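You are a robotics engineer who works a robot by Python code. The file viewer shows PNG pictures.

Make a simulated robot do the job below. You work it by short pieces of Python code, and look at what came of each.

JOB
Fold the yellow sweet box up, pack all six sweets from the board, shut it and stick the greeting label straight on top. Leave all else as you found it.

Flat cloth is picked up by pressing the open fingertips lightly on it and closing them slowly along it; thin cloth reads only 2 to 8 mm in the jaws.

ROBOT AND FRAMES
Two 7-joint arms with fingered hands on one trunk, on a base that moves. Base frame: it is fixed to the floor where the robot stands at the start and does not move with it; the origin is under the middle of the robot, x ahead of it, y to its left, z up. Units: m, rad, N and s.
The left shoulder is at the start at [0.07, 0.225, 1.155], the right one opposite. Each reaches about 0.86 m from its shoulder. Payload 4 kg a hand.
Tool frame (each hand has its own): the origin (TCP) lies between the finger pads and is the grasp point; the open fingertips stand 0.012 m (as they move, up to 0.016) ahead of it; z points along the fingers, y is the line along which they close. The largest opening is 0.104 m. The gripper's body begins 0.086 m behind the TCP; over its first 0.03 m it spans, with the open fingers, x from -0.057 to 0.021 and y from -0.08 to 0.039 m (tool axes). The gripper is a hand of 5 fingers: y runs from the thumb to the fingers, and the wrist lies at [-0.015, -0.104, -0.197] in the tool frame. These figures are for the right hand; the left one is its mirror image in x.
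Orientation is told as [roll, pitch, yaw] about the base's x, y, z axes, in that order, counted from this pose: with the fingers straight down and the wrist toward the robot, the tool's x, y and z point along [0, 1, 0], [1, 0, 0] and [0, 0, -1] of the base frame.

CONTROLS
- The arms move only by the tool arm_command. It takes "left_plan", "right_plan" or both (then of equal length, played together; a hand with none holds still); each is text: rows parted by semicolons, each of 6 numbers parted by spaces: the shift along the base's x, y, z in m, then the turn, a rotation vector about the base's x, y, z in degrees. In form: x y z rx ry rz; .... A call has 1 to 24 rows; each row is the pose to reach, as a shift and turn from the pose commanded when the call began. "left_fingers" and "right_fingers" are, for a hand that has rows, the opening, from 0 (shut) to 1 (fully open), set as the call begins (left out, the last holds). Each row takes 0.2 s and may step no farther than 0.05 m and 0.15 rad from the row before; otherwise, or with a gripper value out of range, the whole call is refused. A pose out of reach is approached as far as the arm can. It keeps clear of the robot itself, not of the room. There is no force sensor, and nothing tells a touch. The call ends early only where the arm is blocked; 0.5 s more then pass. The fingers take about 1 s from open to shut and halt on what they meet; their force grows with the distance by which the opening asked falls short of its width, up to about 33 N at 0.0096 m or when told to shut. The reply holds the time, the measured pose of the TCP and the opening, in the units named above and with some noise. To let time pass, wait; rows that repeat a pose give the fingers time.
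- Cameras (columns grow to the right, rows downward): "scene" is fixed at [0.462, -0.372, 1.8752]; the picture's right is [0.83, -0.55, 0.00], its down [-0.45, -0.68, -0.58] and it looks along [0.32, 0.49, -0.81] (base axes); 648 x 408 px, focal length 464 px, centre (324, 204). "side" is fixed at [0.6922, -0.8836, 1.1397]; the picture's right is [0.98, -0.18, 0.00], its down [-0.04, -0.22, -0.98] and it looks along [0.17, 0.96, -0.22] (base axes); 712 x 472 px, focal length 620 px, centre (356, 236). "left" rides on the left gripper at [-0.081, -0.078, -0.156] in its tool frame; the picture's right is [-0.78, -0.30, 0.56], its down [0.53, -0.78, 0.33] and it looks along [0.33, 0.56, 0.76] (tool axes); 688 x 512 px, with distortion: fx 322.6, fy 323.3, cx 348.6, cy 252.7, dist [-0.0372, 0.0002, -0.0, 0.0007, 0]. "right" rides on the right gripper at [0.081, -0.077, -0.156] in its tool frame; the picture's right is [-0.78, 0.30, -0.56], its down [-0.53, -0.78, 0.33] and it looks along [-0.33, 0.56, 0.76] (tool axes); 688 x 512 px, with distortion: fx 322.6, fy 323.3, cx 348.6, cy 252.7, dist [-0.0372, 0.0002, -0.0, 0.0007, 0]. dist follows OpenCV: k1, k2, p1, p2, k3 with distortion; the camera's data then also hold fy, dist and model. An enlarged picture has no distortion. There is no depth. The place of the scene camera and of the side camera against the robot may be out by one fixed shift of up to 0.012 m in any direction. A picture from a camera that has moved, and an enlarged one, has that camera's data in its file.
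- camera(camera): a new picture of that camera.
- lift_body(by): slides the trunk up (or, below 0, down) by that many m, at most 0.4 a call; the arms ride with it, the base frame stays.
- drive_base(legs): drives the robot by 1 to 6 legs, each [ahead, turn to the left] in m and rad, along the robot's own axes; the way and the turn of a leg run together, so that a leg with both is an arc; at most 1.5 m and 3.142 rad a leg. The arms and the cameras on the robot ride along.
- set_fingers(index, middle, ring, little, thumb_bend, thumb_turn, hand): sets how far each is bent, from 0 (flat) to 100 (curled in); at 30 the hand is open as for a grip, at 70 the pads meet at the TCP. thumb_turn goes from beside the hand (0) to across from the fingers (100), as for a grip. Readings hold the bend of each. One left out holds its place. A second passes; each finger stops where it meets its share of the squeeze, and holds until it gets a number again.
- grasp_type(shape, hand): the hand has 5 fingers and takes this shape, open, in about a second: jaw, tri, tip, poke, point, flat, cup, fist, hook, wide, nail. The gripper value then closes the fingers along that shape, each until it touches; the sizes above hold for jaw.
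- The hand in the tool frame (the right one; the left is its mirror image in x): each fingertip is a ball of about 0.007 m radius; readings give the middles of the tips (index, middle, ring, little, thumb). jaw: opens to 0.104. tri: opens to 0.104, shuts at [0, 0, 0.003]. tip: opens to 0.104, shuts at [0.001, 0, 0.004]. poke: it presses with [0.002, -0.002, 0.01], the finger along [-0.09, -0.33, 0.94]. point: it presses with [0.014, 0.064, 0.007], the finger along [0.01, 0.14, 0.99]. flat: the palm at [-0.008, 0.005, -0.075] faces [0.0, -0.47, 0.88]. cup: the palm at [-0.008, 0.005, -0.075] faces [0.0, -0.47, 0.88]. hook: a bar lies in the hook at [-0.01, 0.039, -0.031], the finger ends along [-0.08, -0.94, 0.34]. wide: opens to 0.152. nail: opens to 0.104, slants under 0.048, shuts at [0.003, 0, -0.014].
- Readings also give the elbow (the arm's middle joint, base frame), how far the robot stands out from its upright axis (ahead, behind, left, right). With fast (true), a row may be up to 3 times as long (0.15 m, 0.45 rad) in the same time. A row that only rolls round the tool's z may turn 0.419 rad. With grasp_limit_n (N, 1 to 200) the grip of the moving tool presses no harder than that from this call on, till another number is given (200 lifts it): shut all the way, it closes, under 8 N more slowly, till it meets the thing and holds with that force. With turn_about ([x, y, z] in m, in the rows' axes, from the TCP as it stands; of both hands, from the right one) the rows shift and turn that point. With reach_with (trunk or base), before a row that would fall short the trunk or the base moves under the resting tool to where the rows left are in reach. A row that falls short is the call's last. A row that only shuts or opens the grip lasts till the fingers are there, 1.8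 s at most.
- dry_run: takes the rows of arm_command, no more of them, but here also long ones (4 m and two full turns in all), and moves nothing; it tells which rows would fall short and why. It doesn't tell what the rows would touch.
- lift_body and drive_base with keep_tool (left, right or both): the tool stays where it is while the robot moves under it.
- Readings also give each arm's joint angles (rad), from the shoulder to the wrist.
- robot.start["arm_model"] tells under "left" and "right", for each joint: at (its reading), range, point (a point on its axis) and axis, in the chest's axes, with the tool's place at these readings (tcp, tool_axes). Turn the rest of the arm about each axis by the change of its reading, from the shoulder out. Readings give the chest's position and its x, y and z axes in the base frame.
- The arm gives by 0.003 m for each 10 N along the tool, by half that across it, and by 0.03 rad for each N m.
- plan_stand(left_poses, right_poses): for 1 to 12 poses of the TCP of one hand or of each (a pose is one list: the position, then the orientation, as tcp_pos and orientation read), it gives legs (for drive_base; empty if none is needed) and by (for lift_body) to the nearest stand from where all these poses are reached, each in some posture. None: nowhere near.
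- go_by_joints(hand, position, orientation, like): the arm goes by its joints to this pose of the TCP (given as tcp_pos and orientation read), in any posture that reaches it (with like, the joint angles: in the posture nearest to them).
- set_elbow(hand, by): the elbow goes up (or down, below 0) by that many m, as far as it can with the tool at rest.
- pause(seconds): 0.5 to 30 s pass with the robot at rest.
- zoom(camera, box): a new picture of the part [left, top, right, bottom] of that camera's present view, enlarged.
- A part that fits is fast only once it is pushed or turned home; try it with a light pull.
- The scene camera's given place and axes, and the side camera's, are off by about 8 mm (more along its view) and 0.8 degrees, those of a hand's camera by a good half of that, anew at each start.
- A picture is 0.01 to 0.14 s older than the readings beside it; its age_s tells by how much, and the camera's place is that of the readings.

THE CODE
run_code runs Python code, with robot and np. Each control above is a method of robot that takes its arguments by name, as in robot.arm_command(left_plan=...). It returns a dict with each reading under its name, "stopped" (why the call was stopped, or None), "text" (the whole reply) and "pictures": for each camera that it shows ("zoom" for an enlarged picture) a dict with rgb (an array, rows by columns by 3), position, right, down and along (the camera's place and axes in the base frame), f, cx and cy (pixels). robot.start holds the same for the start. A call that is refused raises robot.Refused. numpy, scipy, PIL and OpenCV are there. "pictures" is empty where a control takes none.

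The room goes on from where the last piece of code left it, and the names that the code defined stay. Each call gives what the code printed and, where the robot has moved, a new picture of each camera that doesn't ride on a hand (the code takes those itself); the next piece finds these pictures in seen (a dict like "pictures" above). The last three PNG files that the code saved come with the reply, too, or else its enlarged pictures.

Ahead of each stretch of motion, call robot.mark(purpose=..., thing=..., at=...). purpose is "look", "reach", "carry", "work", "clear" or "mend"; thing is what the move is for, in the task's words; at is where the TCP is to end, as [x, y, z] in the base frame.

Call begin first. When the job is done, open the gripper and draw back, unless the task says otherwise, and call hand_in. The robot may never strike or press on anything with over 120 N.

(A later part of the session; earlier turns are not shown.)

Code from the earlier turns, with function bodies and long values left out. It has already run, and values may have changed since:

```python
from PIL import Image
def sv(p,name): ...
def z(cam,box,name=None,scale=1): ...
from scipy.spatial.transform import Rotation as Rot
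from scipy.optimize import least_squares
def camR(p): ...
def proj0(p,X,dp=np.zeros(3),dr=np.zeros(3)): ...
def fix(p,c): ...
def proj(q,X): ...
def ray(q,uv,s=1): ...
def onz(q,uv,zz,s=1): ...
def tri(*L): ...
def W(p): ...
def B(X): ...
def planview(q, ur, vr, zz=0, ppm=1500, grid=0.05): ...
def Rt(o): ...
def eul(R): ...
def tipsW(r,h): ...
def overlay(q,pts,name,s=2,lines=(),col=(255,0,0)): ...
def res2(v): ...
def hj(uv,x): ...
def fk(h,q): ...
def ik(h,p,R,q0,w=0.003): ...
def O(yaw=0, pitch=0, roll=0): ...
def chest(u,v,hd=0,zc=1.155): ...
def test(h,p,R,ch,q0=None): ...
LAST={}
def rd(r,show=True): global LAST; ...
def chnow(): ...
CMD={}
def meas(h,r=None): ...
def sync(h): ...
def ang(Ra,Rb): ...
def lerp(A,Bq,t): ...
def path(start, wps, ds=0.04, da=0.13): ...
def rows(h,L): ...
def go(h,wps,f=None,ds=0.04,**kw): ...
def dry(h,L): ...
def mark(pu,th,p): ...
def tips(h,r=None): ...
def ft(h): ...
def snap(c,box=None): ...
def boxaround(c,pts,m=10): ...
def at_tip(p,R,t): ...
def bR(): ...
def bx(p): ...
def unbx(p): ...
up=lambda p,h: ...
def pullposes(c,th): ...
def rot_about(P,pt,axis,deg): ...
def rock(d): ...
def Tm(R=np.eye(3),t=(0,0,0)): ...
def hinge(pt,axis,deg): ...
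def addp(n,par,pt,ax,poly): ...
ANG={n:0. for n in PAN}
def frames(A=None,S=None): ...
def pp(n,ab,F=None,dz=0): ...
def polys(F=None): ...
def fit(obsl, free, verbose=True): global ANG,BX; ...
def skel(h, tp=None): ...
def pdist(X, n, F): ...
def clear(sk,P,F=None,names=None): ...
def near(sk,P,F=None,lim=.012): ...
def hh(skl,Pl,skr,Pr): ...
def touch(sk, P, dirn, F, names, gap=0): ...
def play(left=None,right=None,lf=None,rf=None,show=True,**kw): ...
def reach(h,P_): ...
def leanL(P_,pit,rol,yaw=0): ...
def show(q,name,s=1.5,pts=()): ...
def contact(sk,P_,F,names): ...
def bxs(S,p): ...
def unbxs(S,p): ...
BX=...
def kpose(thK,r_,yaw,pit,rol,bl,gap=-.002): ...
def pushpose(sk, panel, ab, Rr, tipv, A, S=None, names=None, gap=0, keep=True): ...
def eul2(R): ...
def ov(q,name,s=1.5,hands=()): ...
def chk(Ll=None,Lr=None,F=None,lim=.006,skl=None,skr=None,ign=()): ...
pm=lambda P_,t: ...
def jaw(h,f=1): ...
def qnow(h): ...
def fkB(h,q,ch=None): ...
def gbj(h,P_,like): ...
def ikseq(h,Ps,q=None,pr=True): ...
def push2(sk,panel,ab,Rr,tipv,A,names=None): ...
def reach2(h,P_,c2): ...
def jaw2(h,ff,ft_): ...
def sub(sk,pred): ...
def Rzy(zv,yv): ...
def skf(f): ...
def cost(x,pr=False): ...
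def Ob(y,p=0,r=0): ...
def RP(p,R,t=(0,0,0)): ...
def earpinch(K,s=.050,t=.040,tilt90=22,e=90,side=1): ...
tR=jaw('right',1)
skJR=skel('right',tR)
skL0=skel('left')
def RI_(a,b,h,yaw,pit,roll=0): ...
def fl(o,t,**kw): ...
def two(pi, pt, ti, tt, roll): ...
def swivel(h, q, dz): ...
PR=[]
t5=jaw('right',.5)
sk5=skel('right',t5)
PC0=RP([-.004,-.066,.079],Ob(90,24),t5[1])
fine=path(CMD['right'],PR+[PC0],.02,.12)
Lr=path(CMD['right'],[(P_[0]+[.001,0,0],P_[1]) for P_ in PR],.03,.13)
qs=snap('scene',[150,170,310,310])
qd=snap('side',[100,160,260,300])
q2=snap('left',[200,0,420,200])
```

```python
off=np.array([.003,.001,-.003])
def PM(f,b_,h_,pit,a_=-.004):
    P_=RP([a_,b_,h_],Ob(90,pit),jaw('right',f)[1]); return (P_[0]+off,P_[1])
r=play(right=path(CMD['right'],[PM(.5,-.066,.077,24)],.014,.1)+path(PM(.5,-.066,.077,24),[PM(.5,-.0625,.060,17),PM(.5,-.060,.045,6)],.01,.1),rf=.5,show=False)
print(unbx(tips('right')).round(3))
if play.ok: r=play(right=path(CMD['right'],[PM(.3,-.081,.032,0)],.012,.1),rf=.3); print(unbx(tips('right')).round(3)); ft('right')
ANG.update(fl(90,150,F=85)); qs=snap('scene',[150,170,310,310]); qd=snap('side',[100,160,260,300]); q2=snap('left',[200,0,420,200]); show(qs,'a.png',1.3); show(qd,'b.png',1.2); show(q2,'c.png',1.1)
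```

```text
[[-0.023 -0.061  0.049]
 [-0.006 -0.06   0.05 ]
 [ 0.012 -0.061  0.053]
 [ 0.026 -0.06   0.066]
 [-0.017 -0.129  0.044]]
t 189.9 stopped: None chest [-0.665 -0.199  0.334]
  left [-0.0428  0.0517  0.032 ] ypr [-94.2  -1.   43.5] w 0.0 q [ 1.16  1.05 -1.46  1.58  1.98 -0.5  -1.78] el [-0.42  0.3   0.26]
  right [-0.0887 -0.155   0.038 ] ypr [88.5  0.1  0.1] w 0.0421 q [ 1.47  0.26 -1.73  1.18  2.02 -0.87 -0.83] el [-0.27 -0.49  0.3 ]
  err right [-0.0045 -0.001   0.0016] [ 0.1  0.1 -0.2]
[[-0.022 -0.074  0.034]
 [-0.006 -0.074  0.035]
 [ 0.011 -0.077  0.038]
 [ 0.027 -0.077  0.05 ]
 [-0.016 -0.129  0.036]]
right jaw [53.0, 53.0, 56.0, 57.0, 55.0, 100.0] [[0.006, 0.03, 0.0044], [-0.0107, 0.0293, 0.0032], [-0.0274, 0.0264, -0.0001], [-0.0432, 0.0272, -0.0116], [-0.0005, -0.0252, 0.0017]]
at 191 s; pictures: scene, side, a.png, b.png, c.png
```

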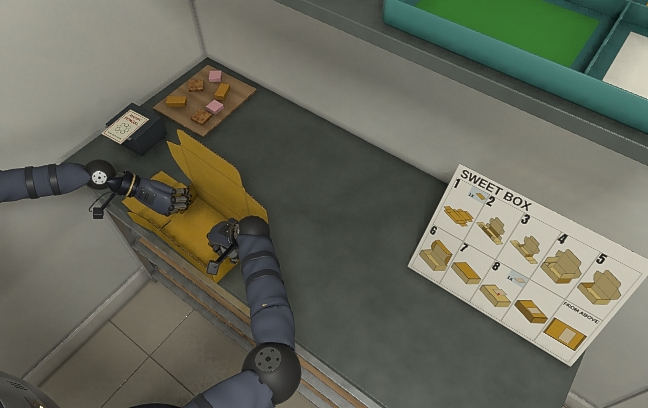

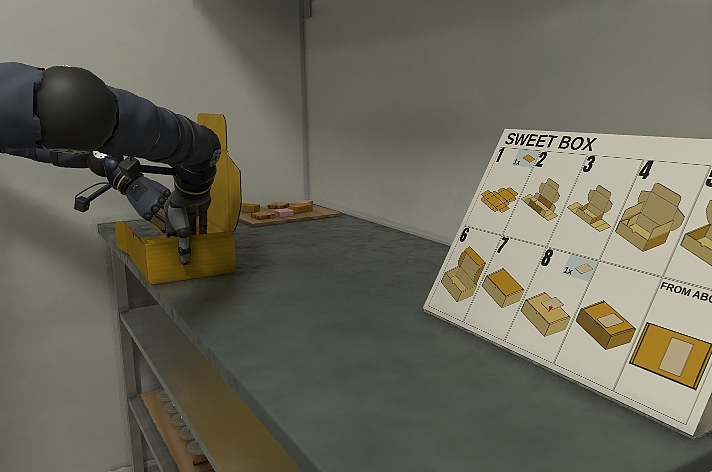

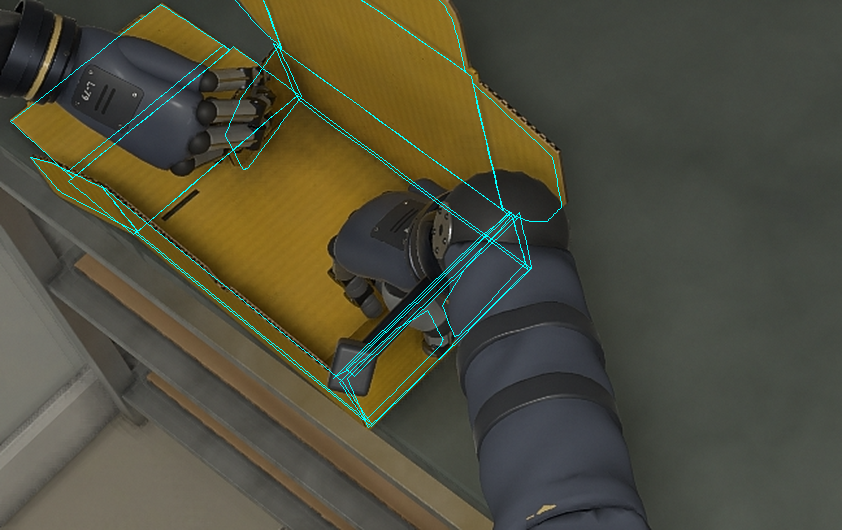

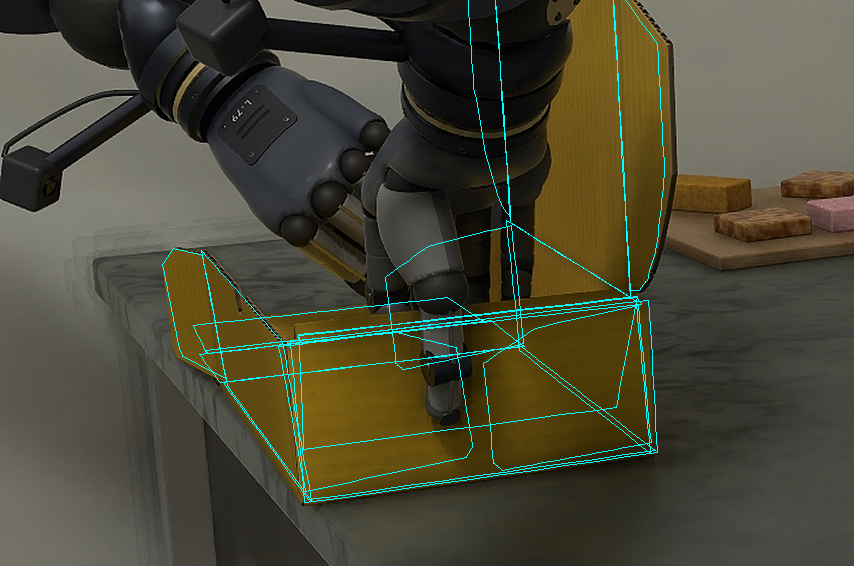

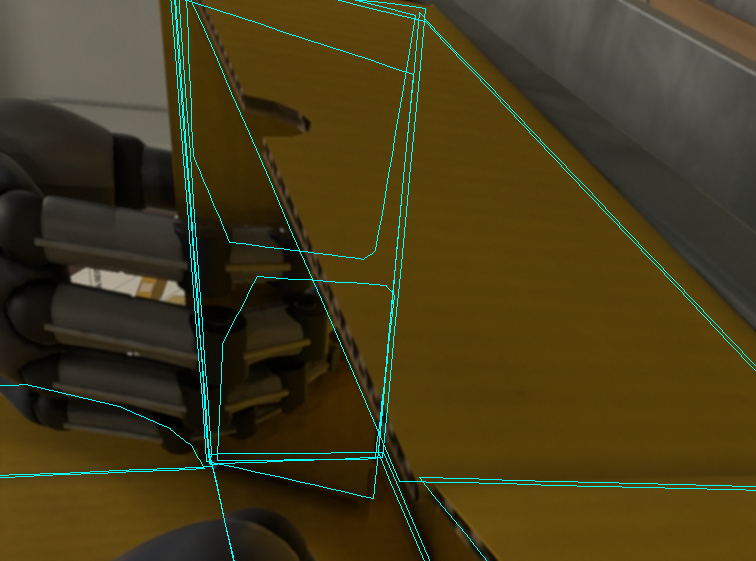

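```python
c=CMD['right']
r=play(right=[(c[0]+bR()@[0,-.005,-.002],c[1]),(c[0]+bR()@[0,-.010,-.004],c[1]),(c[0]+bR()@[0,-.0105,-.005],c[1])],rf=0.0)
print(r['text'][-600:]); print(unbx(tips('right')).round(3)); ft('right')
ANG.update(fl(90,180,F=87)); qs=snap('scene',[180,210,280,300]); qd=snap('side',[130,200,250,295]); q2=snap('left',[200,0,420,200]); show(qs,'a.png',1.3); Image.fromarray(qd['rgb']).resize((1068,708),Image.LANCZOS).save('b.png'); show(q2,'c.png',1.1)
```

```text
t 192.6 stopped: None chest [-0.665 -0.199  0.334]
  left [-0.0428  0.0516  0.032 ] ypr [-94.3  -1.2  43.5] w 0.0 q [ 1.16  1.05 -1.46  1.58  1.98 -0.5  -1.78] el [-0.42  0.3   0.26]
  right [-0.0883 -0.1662  0.0347] ypr [88.4  0.2  0. ] w 0.0216 q [ 1.46  0.28 -1.73  1.2   2.02 -0.87 -0.84] el [-0.27 -0.5   0.3 ]
  err right [-0.0039 -0.0017  0.0033] [ 0.2 -0.  -0.2]
 100.0]
right_fingertips: [[0.0058, 0.0181, 0.0028], [-0.0111, 0.0177, 0.0026], [-0.0274, 0.0169, 0.0003], [-0.0424, 0.0143, -0.0117], [0.0006, -0.0113, 0.0016]]
right_joint angles: [1.461, 0.283, -1.726, 1.196, 2.021, -0.871, -0.845]
right_elbow: [0.5125, -0.1565, 1.1197]
right joints allow a turn about the tool's z of: [0.524, -0.873]
trunk travel left (down, up): [-0.65, 0.29]
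robot x, y, heading: [0.0499, -0.0035, 0.33]
stands out: [0.652, 0.27, 0.568, 0.372]
chest position: [0.0433, -0.0044, 1.1578]
chest axes: [[0.9445, 0.3286, 0.0034], [-0.3286, 0.9445, 0.0011], [-0.0029, -0.0022, 1.0]]
[[-0.022 -0.097  0.032]
 [-0.005 -0.097  0.032]
 [ 0.012 -0.098  0.034]
 [ 0.027 -0.101  0.046]
 [-0.016 -0.126  0.033]]
right jaw [63.0, 62.0, 63.0, 65.0, 63.0, 100.0] [[0.0058, 0.0181, 0.0028], [-0.0111, 0.0177, 0.0026], [-0.0274, 0.0169, 0.0003], [-0.0424, 0.0143, -0.0117], [0.0006, -0.0113, 0.0016]]
at 193 s; pictures: scene, side, a.png, b.png, c.png
```

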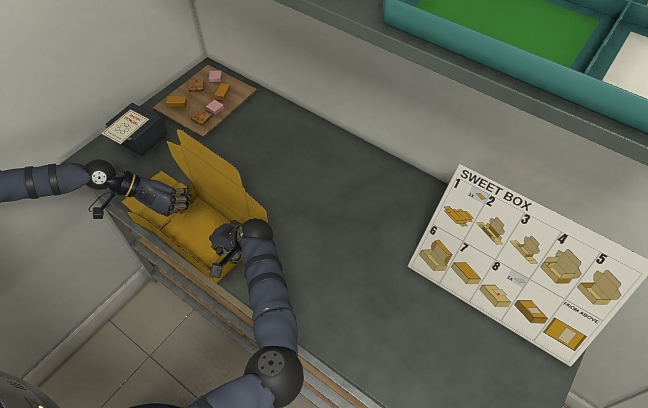

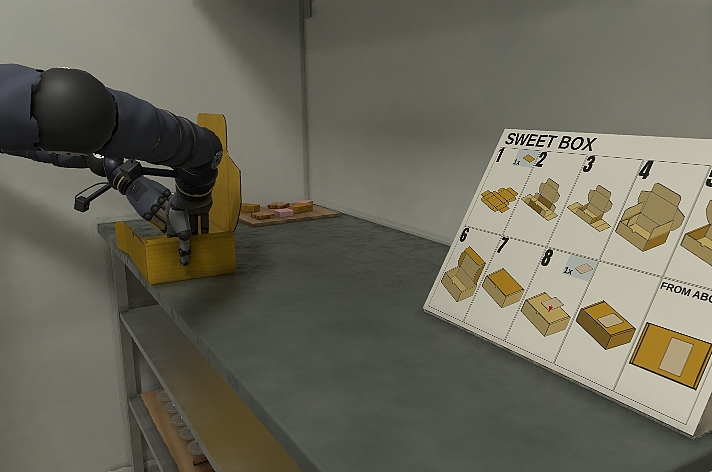

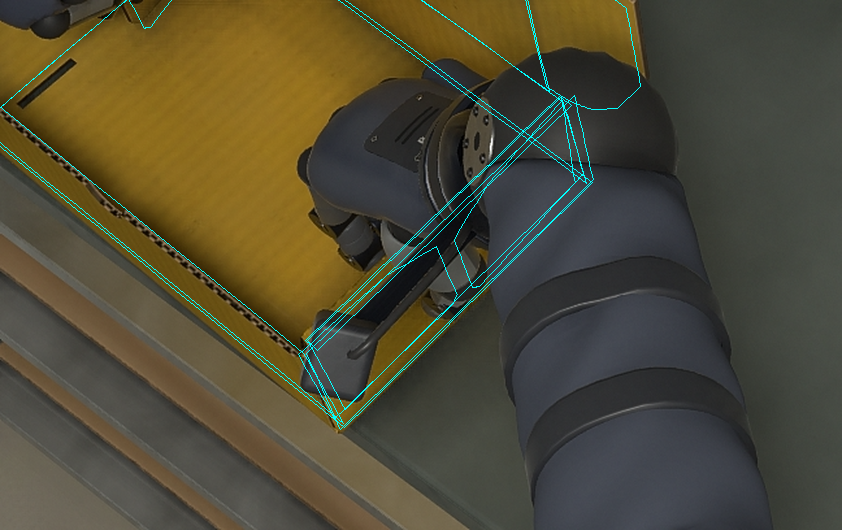

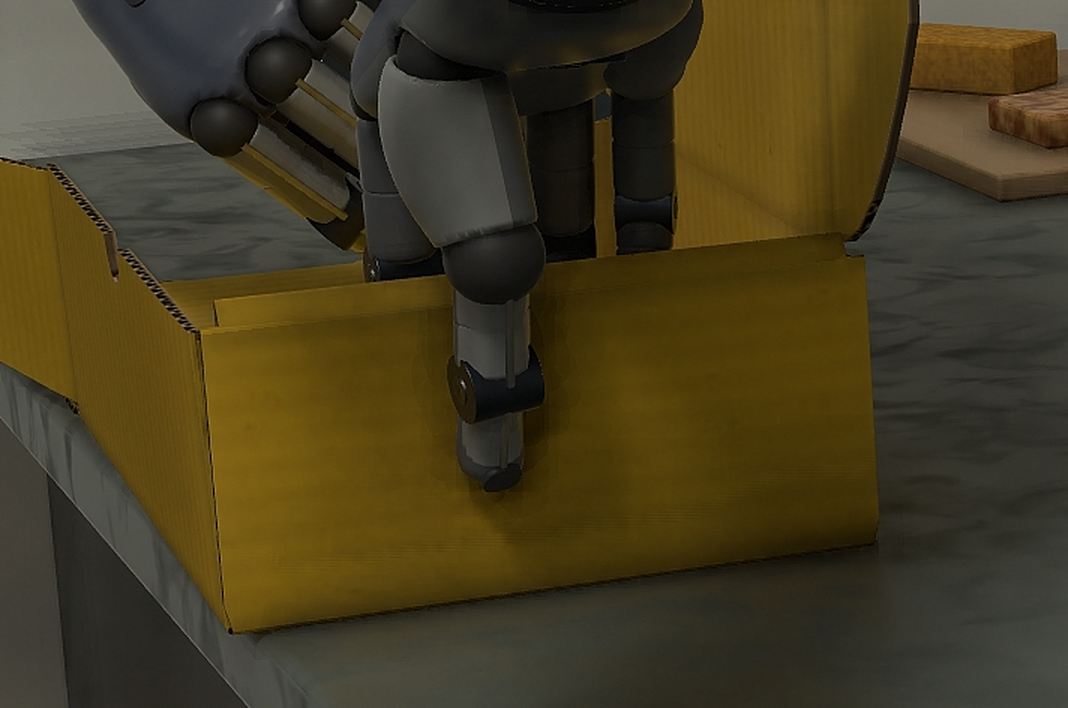

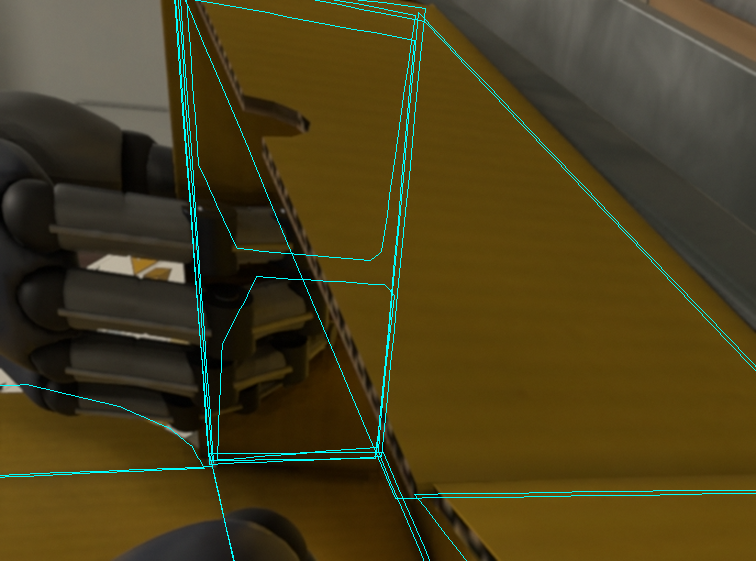

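```python
q=snap('right'); Image.fromarray(q['rgb']).resize((1032,768),Image.LANCZOS).save('a.png')
for n,ab in (('oR',(-.0775,-.189)),('iR',(-.0405,-.264)),('iR',(.0405,-.264))): print(n,ab,proj(q,W(pp(n,ab)))[0].round(0))
q3=snap('right',[170,250,400,470]); Image.fromarray(np.clip(q3['rgb']*1.6,0,255).astype('uint8')).resize((1032,768),Image.LANCZOS).save('b.png')
q4=snap('left',[250,100,370,200]); Image.fromarray(np.clip(q4['rgb']*2.2,0,255).astype('uint8')).resize((1032,768),Image.LANCZOS).save('c.png')
```

```text
oR (-0.0775, -0.189) [270. 230.]
iR (-0.0405, -0.264) [282. 299.]
iR (0.0405, -0.264) [378. 354.]
at 193 s; pictures: a.png, b.png, c.png
```

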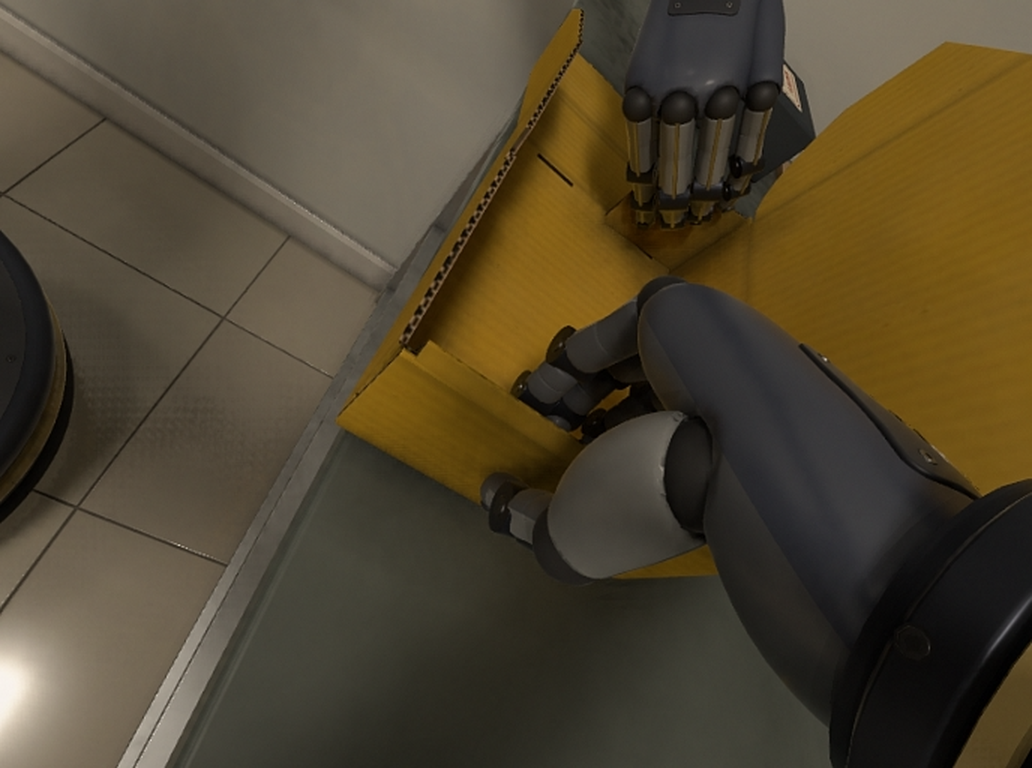

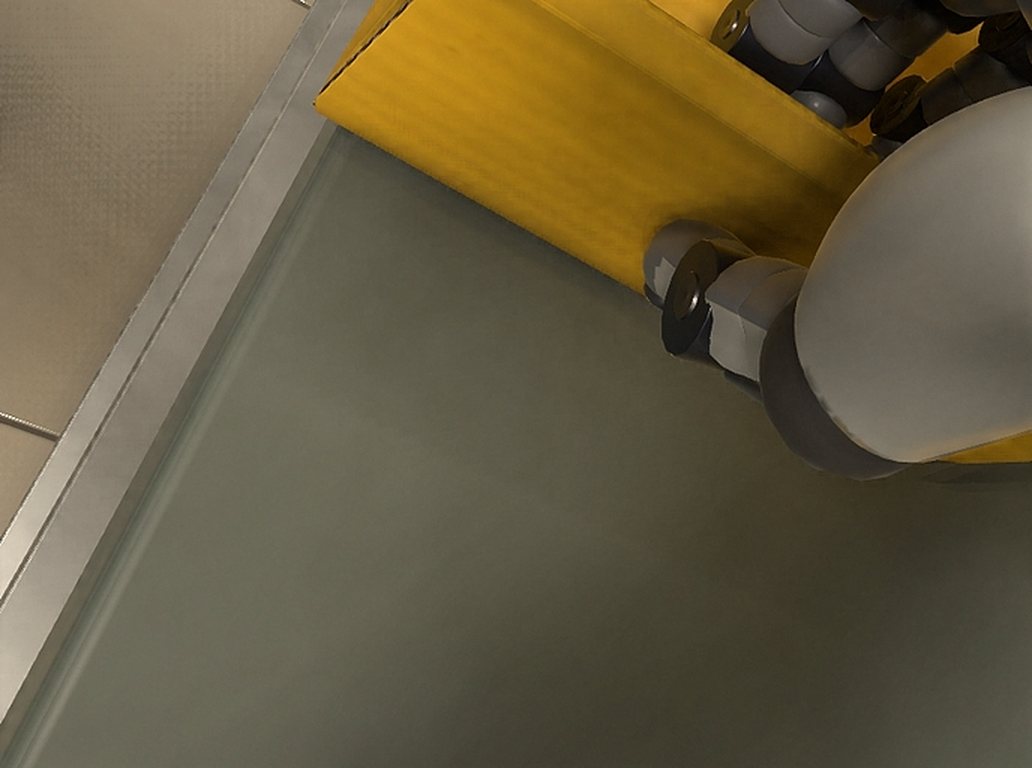

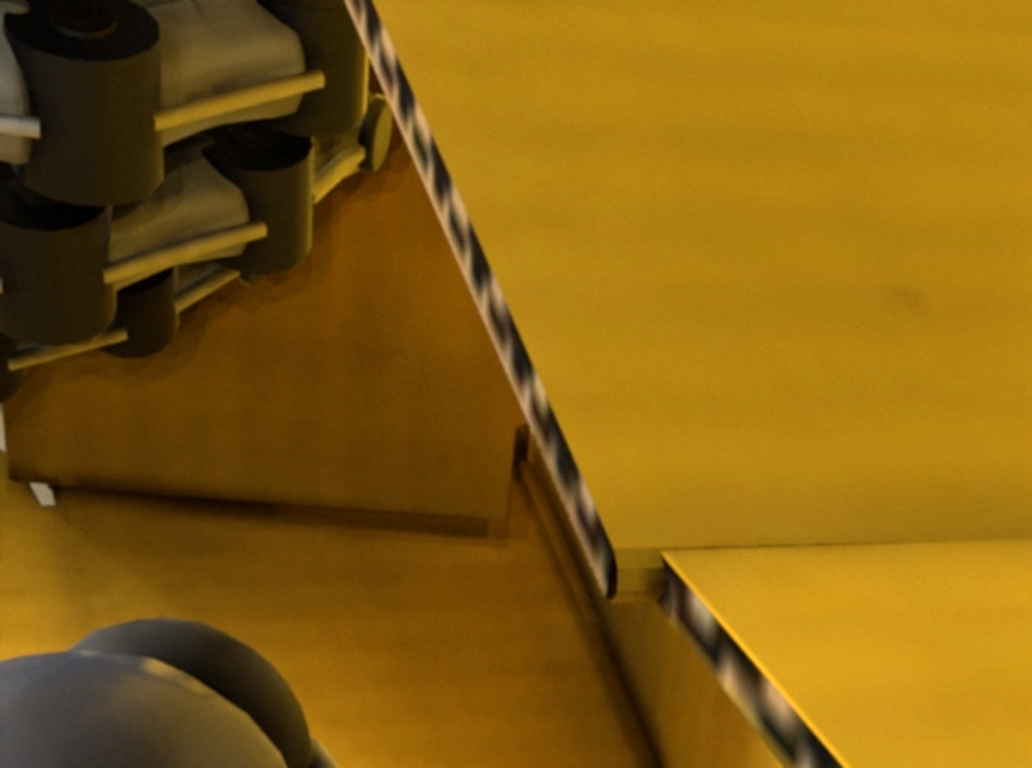

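```python
o3=-.003
obs=[(q4,1.5,'iR',(.0702,-.264),(505,540),o3),(q4,1.5,'iR',(.0735,-.196),(8,478),o3),(q,1.5,'bR',(-.0735,-.196),(429,341),o3),(q,1.5,'oR',(-.0775,-.189),(402,349),o3),(q,1.5,'F',(-.147,-.1155),(403,342),o3),(q,1.5,'oR',(-.0775,-.118),(338,420),o3),(q,1.5,'F',(-.147,.1155),(577,52),o3),
(qd,1.5,'bR',(-.0735,-.196),(216,298),o3),(qd,1.5,'oR',(-.0775,-.189),(202,330),o3),(qd,1.5,'bR',(.0735,-.196),(843,233),o3),(qd,1.5,'oR',(.0775,-.189),(862,256),o3),(qd,1.5,'oR',(-.0775,-.118),(228,628),o3),(qd,1.5,'oR',(.0775,-.118),(877,538),o3)]
ANG.update(bR=30,iR=140)
fit(obs,['u','v','th','F','oR','bR','iR'])
for ab in ((0,-.196),(0,-.264),(0,-.269)): print(unbx(pp('iR',ab,None,-.0015)).round(4))
q5=snap('right',[240,195,320,265]); show(q5,'a.png',1.3); show(qd,'b.png',1.5)
```

```text
{'u': np.float64(-69.6), 'v': np.float64(-54.2), 'th': np.float64(-2.0), 'F': np.float64(91.1), 'oR': np.float64(92.0), 'bR': np.float64(55.0), 'iR': np.float64(104.3)} res mm [1.7 1.3 2.6 1.3 1.3 3.6 8.9 1.3 1.  0.5 1.7 2.  2.8]
[-0.     -0.11    0.0735]
[ 0.     -0.0883  0.009 ]
[ 0.     -0.0867  0.0043]
at 193 s; pictures: a.png, b.png
```

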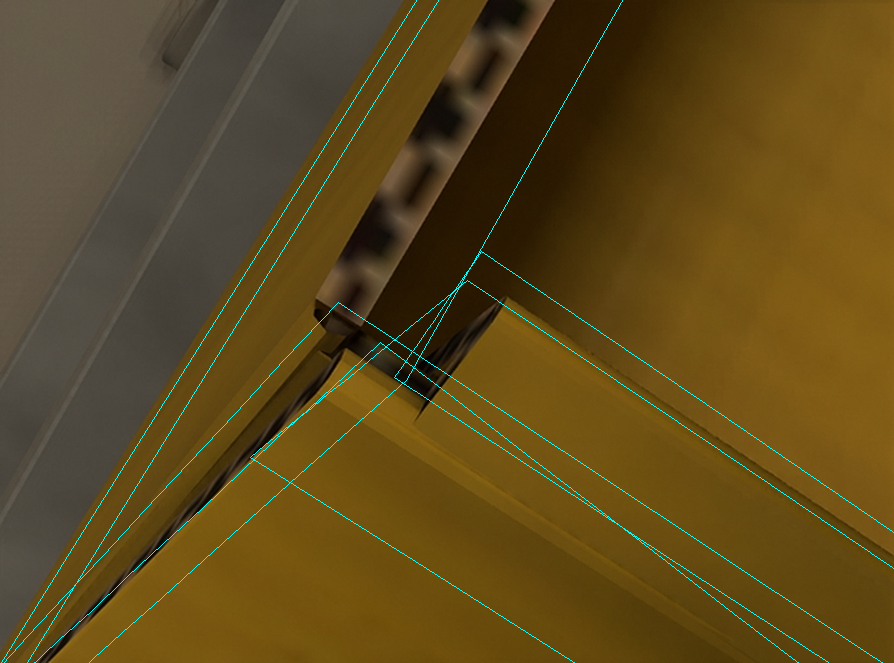

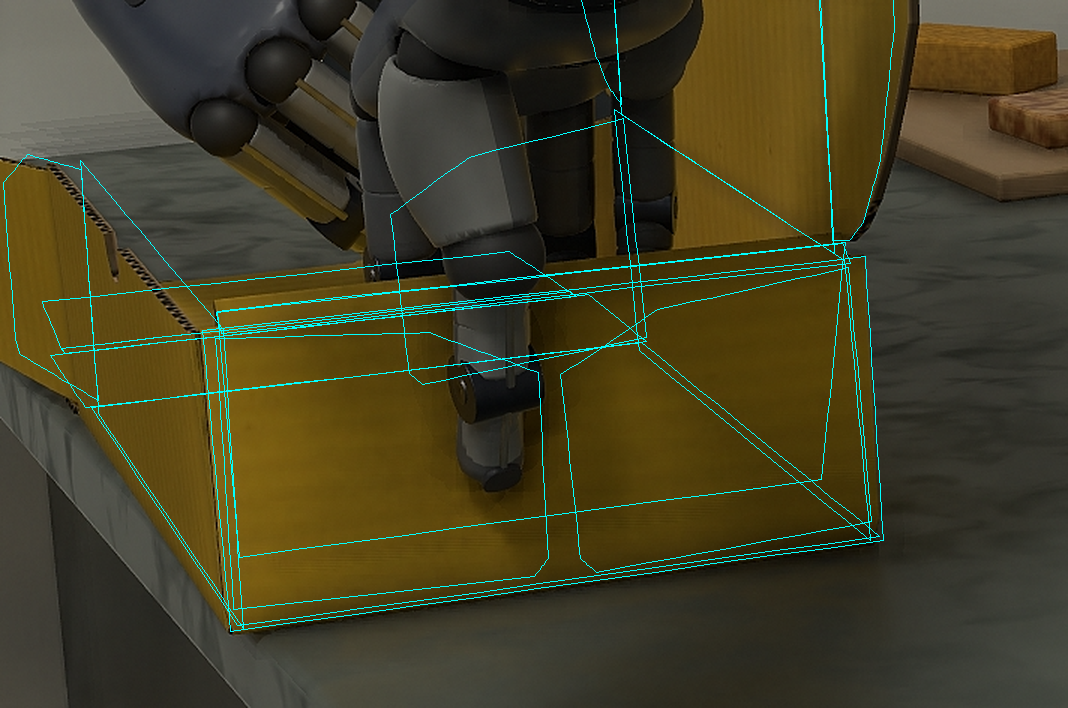

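```python
ANG.update(F=87,bR=42,iR=126,oR=92); BX['c'][:2]=[-.0697,-.0528]; BX['th']=-1.5
q4=snap('left',[215,130,295,190]); Image.fromarray(np.clip(q4['rgb']*2.0,0,255).astype('uint8')).resize((1032,768),Image.LANCZOS).save('a.png')
q6=snap('side',[200,210,260,260]); Image.fromarray(np.clip(q6['rgb']*1.5,0,255).astype('uint8')).resize((1068,708),Image.LANCZOS).save('b.png')
q7=snap('left',[280,130,340,175]); Image.fromarray(np.clip(q7['rgb']*2.5,0,255).astype('uint8')).resize((1032,768),Image.LANCZOS).save('c.png')
```

```text
at 193 s; pictures: a.png, b.png, c.png
```

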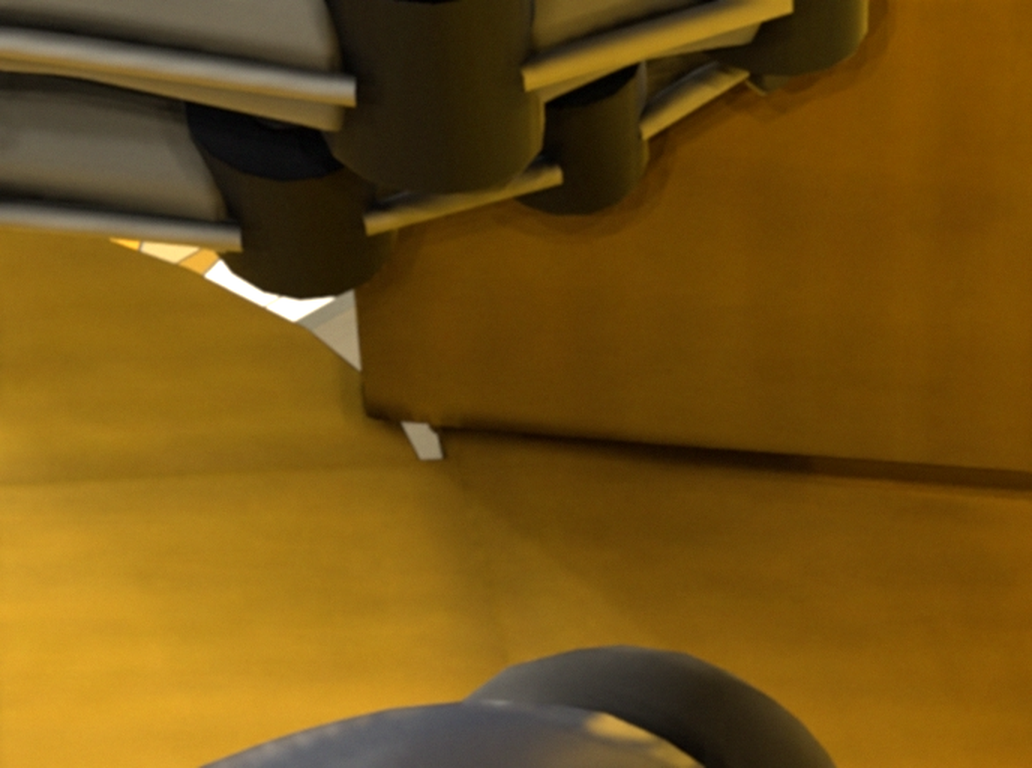

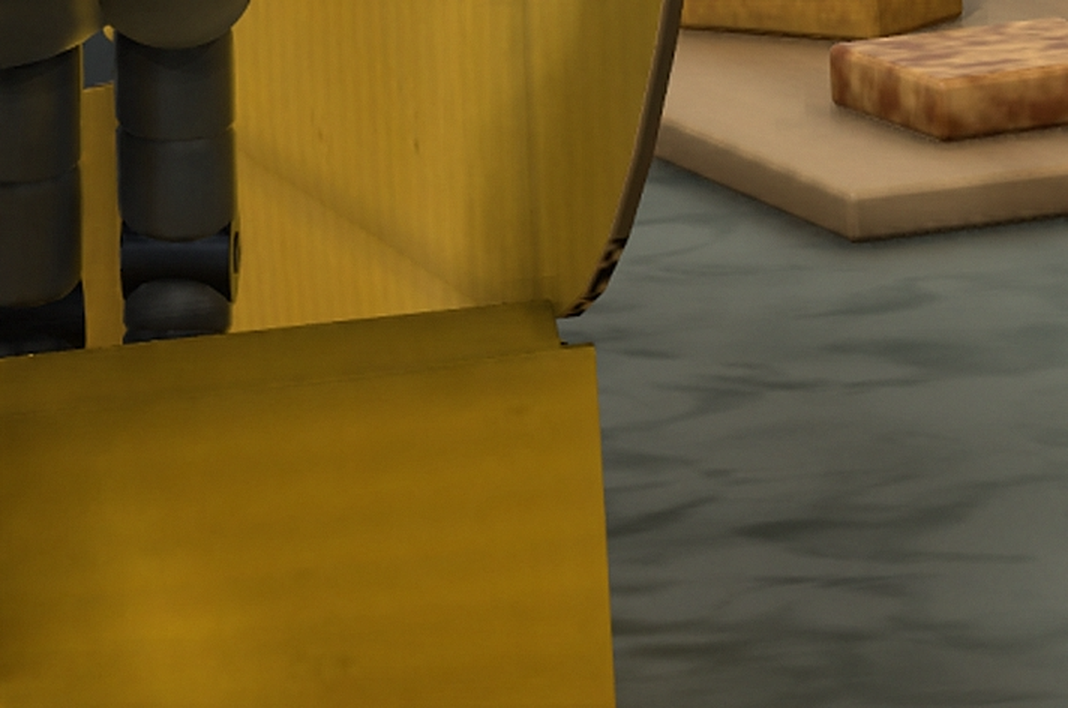

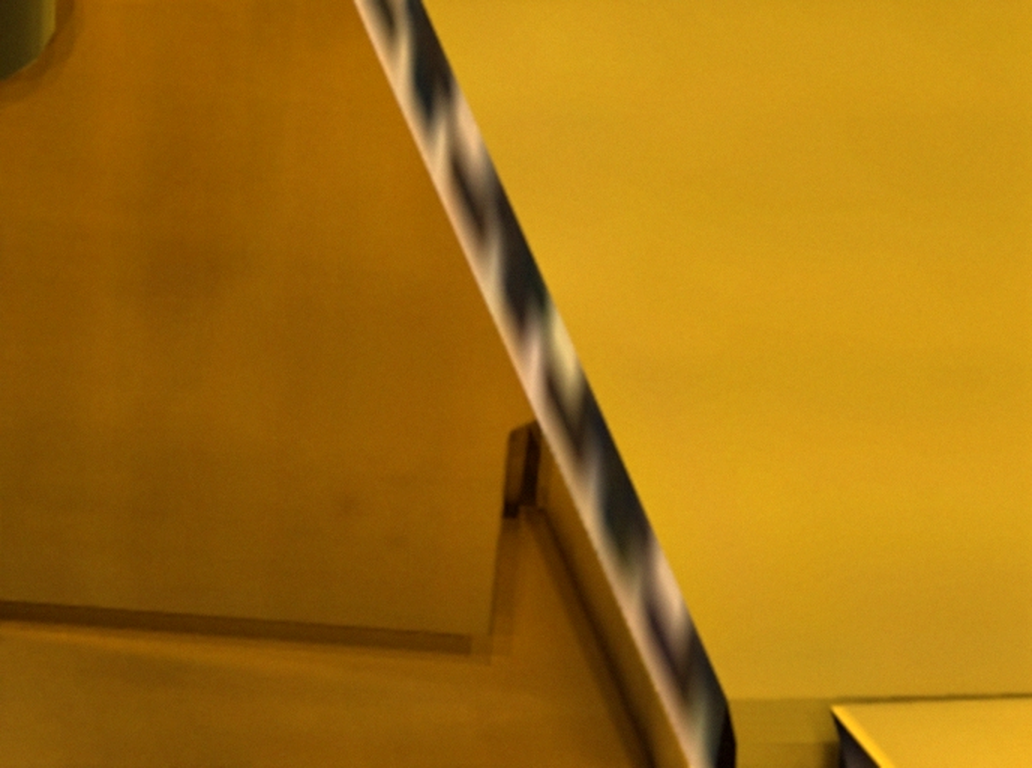

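```python
HK=bx([.076,0,-.0015]); AX=bR()@[0,-1,0]; c=CMD['left']; Pu=(c[0]+[0,0,.016],c[1])
Ll=[(c[0]+[0,0,.008],c[1]),Pu,rot_about(Pu,HK,AX,-3)]
r=play(left=Ll,right=[CMD['right']]*3,rf=0.0,grasp_limit_n=200); ft('right'); print(unbx(tips('right')).round(3))
q2=snap('left',[200,0,420,200]); show(q2,'c.png',1.1); qd=snap('side',[130,200,250,295]); Image.fromarray(qd['rgb']).save('b.png')
```

```text
t 193.9 stopped: None chest [-0.661 -0.2    0.334]
  left [-0.0403  0.0509  0.0349] ypr [-94.4  -1.3  39.1] w 0.0 q [ 1.2   1.03 -1.47  1.56  1.96 -0.58 -1.71] el [-0.41  0.3   0.27]
  right [-0.0864 -0.1668  0.0355] ypr [88.6  0.1  0.2] w 0.0169 q [ 1.46  0.29 -1.72  1.2   2.02 -0.87 -0.84] el [-0.27 -0.5   0.3 ]
  err left [ 0.0035 -0.001  -0.0022] [ 0.2 -0.2  0.6]
  err right [-0.002  -0.0023  0.0041] [ 0.1  0.2 -0. ]
right jaw [64.0, 64.0, 64.0, 67.0, 64.0, 100.0] [[0.0045, 0.0149, 0.003], [-0.0112, 0.0156, 0.0033], [-0.0267, 0.0152, 0.0005], [-0.0419, 0.0141, -0.0119], [0.0001, -0.0092, 0.0009]]
[[-0.018 -0.099  0.033]
 [-0.003 -0.099  0.032]
 [ 0.013 -0.099  0.035]
 [ 0.028 -0.1    0.047]
 [-0.014 -0.124  0.035]]
at 194 s; pictures: scene, side, c.png, b.png
```

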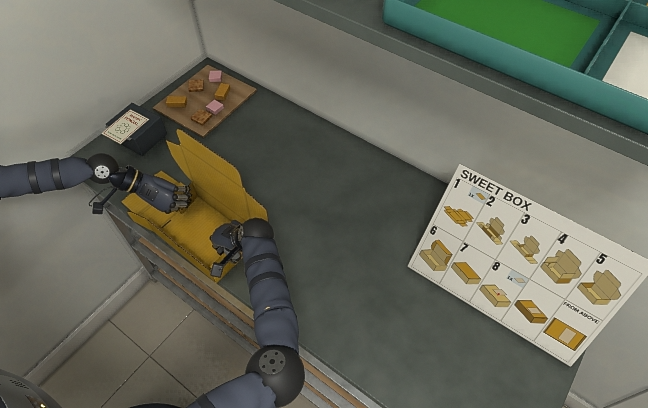

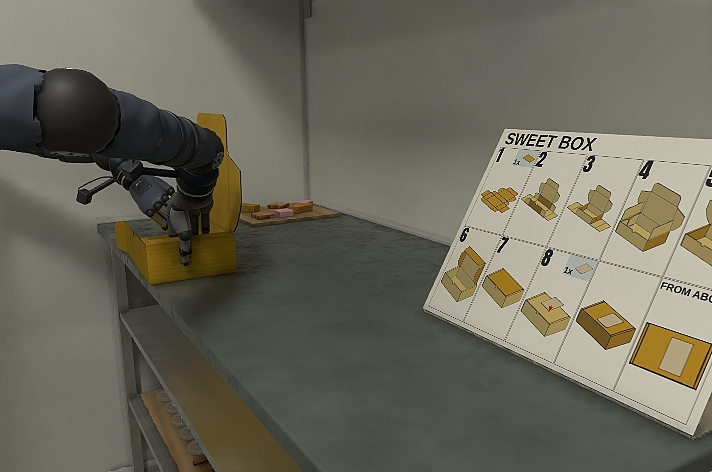

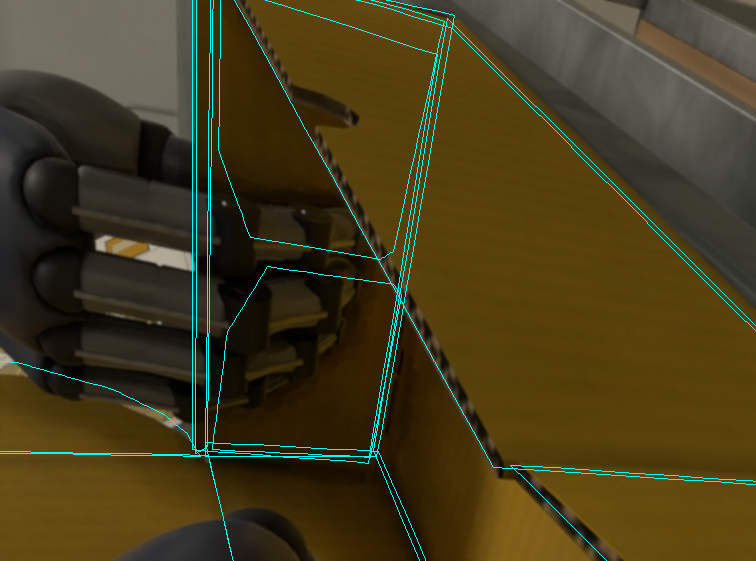

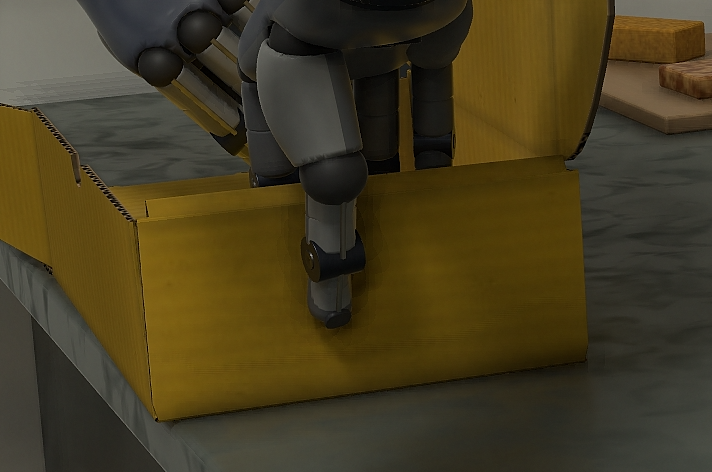

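```python
def br(q,k,name,sz=None):
    im=Image.fromarray(np.clip(q['rgb']*k,0,255).astype('uint8')); (im.resize(sz,Image.LANCZOS) if sz else im).save(name)
q7=snap('left',[270,90,360,170]); br(q7,2.5,'a.png')
c=CMD['right']; tp=pm(c,np.array(LAST['right_fingertips'][4])); ax=bR()@[-1,0,0]
Lr=[(lambda P_,d:(P_[0]-[0,0,d],P_[1]))(rot_about(c,tp,ax,a_),d) for a_,d in ((3,.003),(6,.006),(9,.009),(12,.011))]
print(eul2(Lr[-1][1]),reach('right',Lr[-1]))
r=play(right=Lr); ft('right'); print(unbx(tips('right')).round(3)); print([l for l in r['text'].split('\n') if 'click' in l.lower() or 'sound' in l.lower()])
q7=snap('left',[270,90,360,170]); br(q7,2.5,'c.png'); qd=snap('side',[130,200,250,295]); br(qd,1.3,'b.png')
```

```text
[ 88.7 -12.    0. ] 0.568
t 195.3 stopped: None chest [-0.664 -0.201  0.334]
  left [-0.0417  0.0501  0.0351] ypr [-94.7  -1.1  39.1] w 0.0 q [ 1.2   1.03 -1.46  1.55  1.98 -0.6  -1.73] el [-0.41  0.3   0.27]
  right [-0.0871 -0.1663  0.0295] ypr [ 88.8 -11.7  -0.1] w 0.0161 q [ 1.53  0.16 -1.81  1.11  1.94 -0.98 -0.73] el [-0.26 -0.46  0.32]
  err right [-0.0026 -0.0018  0.011 ] [ 0.3 -0.1  0.1]
right jaw [70.0, 70.0, 69.0, 67.0, 64.0, 100.0] [[0.0048, 0.0101, 0.0004], [-0.0113, 0.0111, 0.0012], [-0.0271, 0.0107, -0.0019], [-0.0419, 0.0141, -0.0119], [0.0001, -0.0092, 0.0009]]
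[[-0.019 -0.104  0.027]
 [-0.003 -0.103  0.026]
 [ 0.013 -0.103  0.029]
 [ 0.027 -0.097  0.038]
 [-0.014 -0.123  0.03 ]]
[]
at 195 s; pictures: scene, side, a.png, c.png, b.png
```

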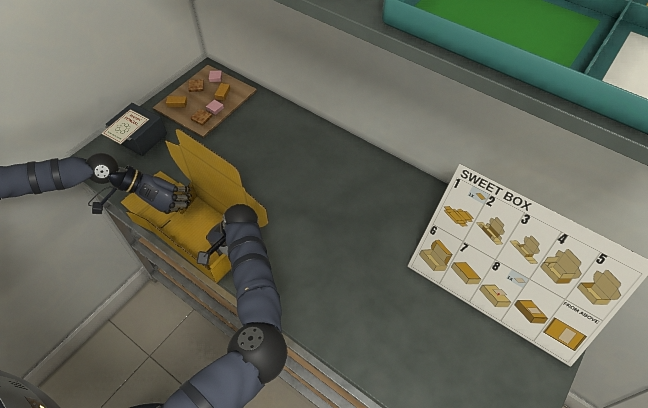

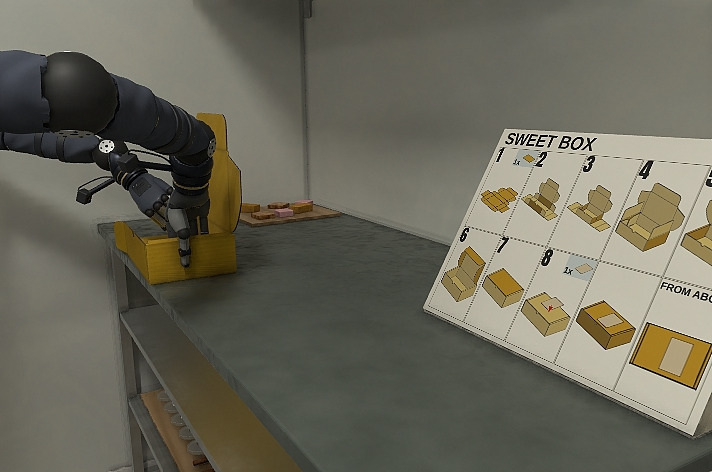

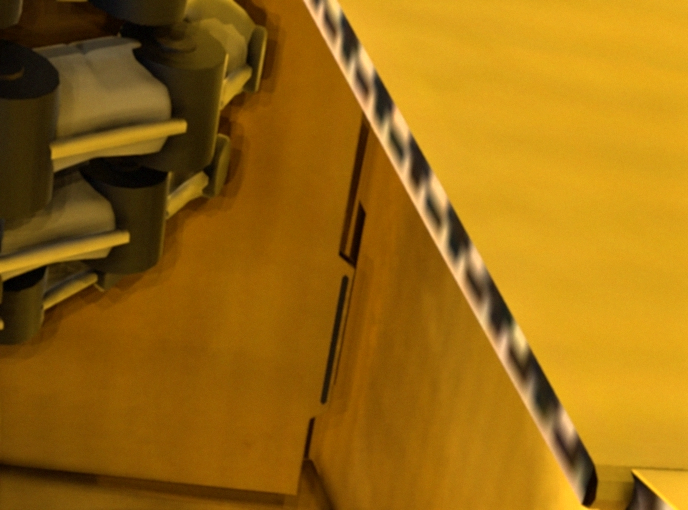

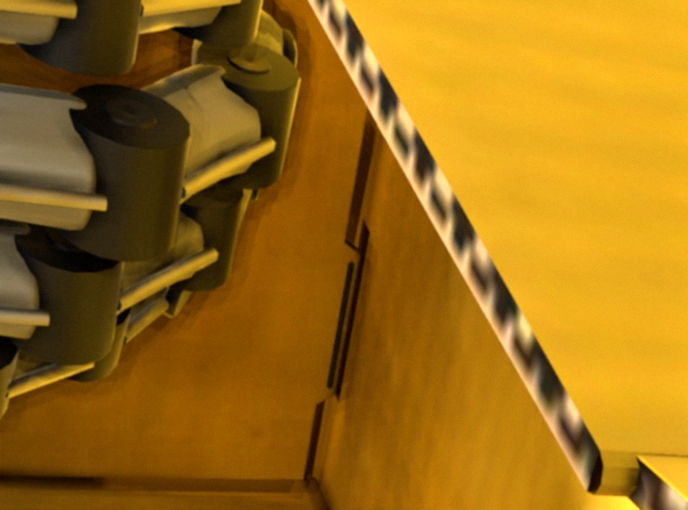

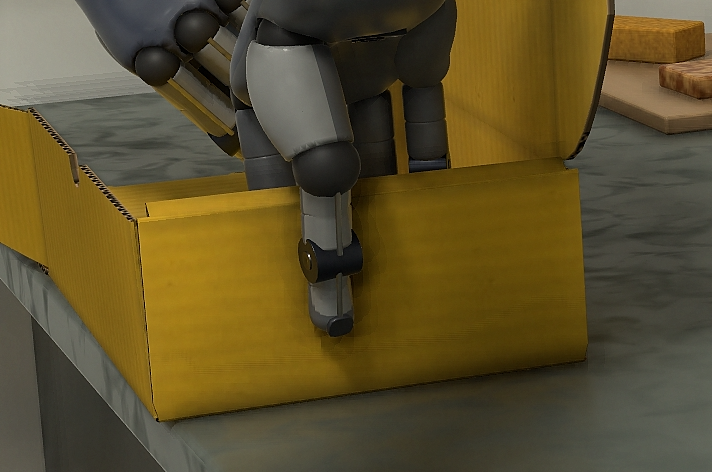

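```python
print(r['text'][:1500]); print([k for k in r])
ANG.update(F=86,bR=65,iR=115,oR=90,K=90,eKL=100,wR=0,lid=-1)
skRn=skel('right'); tL0=jaw('left',0); skL00=skel('left',tL0)
for yaw,pit,roll in [(-45,25,0),(-60,30,0),(-30,25,0),(-45,35,-15),(-70,35,-20)]:
    P_=RP([-.056,-.1145,.0815],Ob(yaw,pit,roll),tL0[0]); P_=touch(skL00,P_,[0,0,-1],frames(),['bR','iR','oR'])
    X,tag,pn=contact(skL00,P_,frames(),['bR','iR','oR']); print(yaw,pit,roll,tag,unbx(X).round(3),near(skL00,P_,lim=.01),hh(skL00,P_,skRn,meas('right')),reach('left',P_))
```

```text
clock: 195.3
left_tcp_pos: [0.5483, 0.4384, 0.8587]
left_orientation: [0.682, 0.02, -1.313]
left_gripper_width: 0.0
left_shape: jaw
left_bend: [69.0, 71.0, 72.0, 72.0, 67.0, 100.0]
left_fingertips: [[-0.0062, 0.0038, 0.0056], [0.0123, 0.0007, 0.0033], [0.0268, -0.0007, -0.0011], [0.0426, 0.0015, -0.0119], [-0.0016, -0.0081, 0.0022]]
left_joint angles: [1.197, 1.03, -1.463, 1.546, 1.976, -0.595, -1.726]
left_elbow: [0.1151, 0.5457, 1.0928]
right_tcp_pos: [0.5776, 0.2192, 0.8531]
right_orientation: [-0.001, 0.205, 1.889]
right_gripper_width: 0.0161
right_shape: jaw
right_bend: [70.0, 70.0, 69.0, 67.0, 64.0, 100.0]
right_fingertips: [[0.0048, 0.0101, 0.0004], [-0.0113, 0.0111, 0.0012], [-0.0271, 0.0107, -0.0019], [-0.0419, 0.0141, -0.0119], [0.0001, -0.0092, 0.0009]]
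right_joint angles: [1.527, 0.159, -1.813, 1.11, 1.941, -0.981, -0.73]
right_elbow: [0.5072, -0.1134, 1.1429]
right joints allow a turn about the tool's z of: [2.269, -0.698]
trunk travel left (down, up): [-0.65, 0.29]
robot x, y, heading: [0.0499, -0.0035, 0.33]
stands out: [0.654, 0.27, 0.565, 0.334]
chest position: [0.0448, -0.0055, 1.1575]
chest axes: [[0.9446, 0.3281, 0.0024], [-0.3281, 0.9446, 0.0008], [-0.0021, -0.0015, 1.0]]
['stopped', 'text', 'clock', 'left_tcp_pos', 'left_orientation', 'left_gripper_width', 'left_shape', 'left_bend', 'left_fingertips', 'left_joint angles', 'left_elbow', 'right_tcp_pos', 'right_orientation', 'right_gripper_width', 'right_shape', 'right_bend', 'right_fingertips', 'right_joint angles', 'right_elbow', "right joints allow a turn about the tool's z of", 'trunk travel left (down, up)', 'robot x, y, heading', 'stands out', 'chest position', 'chest axes', 'pictures']
-45 25 0 idx3 [-0.056 -0.114  0.081] {'eFR': (0.0055, 'idx3'), 'oR': (0.0035, 'idx3'), 'bR': (0.0, 'idx3'), 'iR': (0.0, 'idx3')} (-0.018, 'lit3', 'palm') 0.374
-60 30 0 idx3 [-0.056 -0.114  0.081] {'eFR': (0.0055, 'idx3'), 'oR': (0.0035, 'idx3'), 'bR': (0.0, 'idx3'), 'iR': (0.0, 'idx3')} (-0.019, 'ring1', 'palm') 0.412
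-30 25 0 idx3 [-0.056 -0.114  0.081] {'F': (0.007, 'th2'), 'eFR': (0.0055, 'idx3'), 'oR': (0.0035, 'idx3'), 'bR': (0.0, 'idx3'), 'iR': (0.0, 'idx3')} (-0.012, 'ring2', 'palm') 0.347
-45 35 -15 idx3 [-0.056 -0.114  0.081] {'F': (0.0095, 'th2'), 'eFR': (0.005, 'th2'), 'oR': (0.0035, 'idx3'), 'bR': (0.0, 'idx3'), 'iR': (0.0, 'idx3')} (-0.02, 'ring2', 'palm') 0.413
-70 35 -20 mid3 [-0.04  -0.112  0.081] {'eFR': (0.0062, 'mid3'), 'oR': (0.0047, 'mid3'), 'bR': (0.0001, 'mid3'), 'iR': (0.0001, 'mid3')} (-0.018, 'ring1', 'palm') 0.514
at 195 s; pictures: none, as the robot has not moved
```

```python
tL6=jaw('left',.6); skL6=skel('left',tL6)
PT=RP([-.056,-.111,.084],Ob(-8,27,0),tL6[0]); print(near(skL6,PT,lim=.012),hh(skL6,PT,skRn,meas('right')),reach('left',PT))
c=CMD['left']; A=dict(ANG); A.update(eKL=85); Fq=frames(A)
wp=[(c[0]-c[1][:,2]*.035+[0,0,.03],c[1]),RP([-.04,.03,.125],Ob(-55,12,20),tL6[0]),RP([-.066,-.07,.118],Ob(-20,23,5),tL6[0]),(PT[0]+bR()@[-.002,0,.016],PT[1]),PT+(.012,)]
Ll=[c]+path(c,wp,.04,.14); print(len(Ll),min(hh(skL6,P_,skRn,meas('right')) for P_ in Ll),[near(skL6,P_,Fq,.006) for P_ in Ll[1:]])
_=ikseq('left',wp)
```

```text
{'eFR': (0.0091, 'idx3'), 'oR': (0.0076, 'idx3'), 'bR': (0.0028, 'idx3'), 'iR': (0.0028, 'idx3')} (0.007, 'ring2', 'palm') 0.313
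18 (0.007, 'ring2', 'palm') [{}, {}, {}, {}, {}, {}, {}, {}, {}, {}, {}, {}, {}, {}, {}, {}, {'bR': (0.0028, 'idx3'), 'iR': (0.0028, 'idx3')}]
   [ 1.3   1.13 -1.45  1.7   1.93 -0.67 -1.59] 0.0 [-0.44  0.31  0.3 ] 0.453
   [ 1.16  1.21 -1.25  2.1   1.14 -0.71 -0.07] 0.0003 [-0.47  0.33  0.29] 0.354
   [ 0.8   0.81 -1.07  2.36  0.23 -1.3   0.97] 0.0001 [-0.41  0.25  0.17] 0.281
   [ 0.72  0.57 -1.15  2.28 -0.09 -1.48  1.14] 0.0 [-0.4   0.19  0.12] 0.305
   [ 0.7   0.58 -1.17  2.25 -0.12 -1.43  1.16] 0.0 [-0.4   0.19  0.12] 0.313
at 195 s; pictures: none, as the robot has not moved
```

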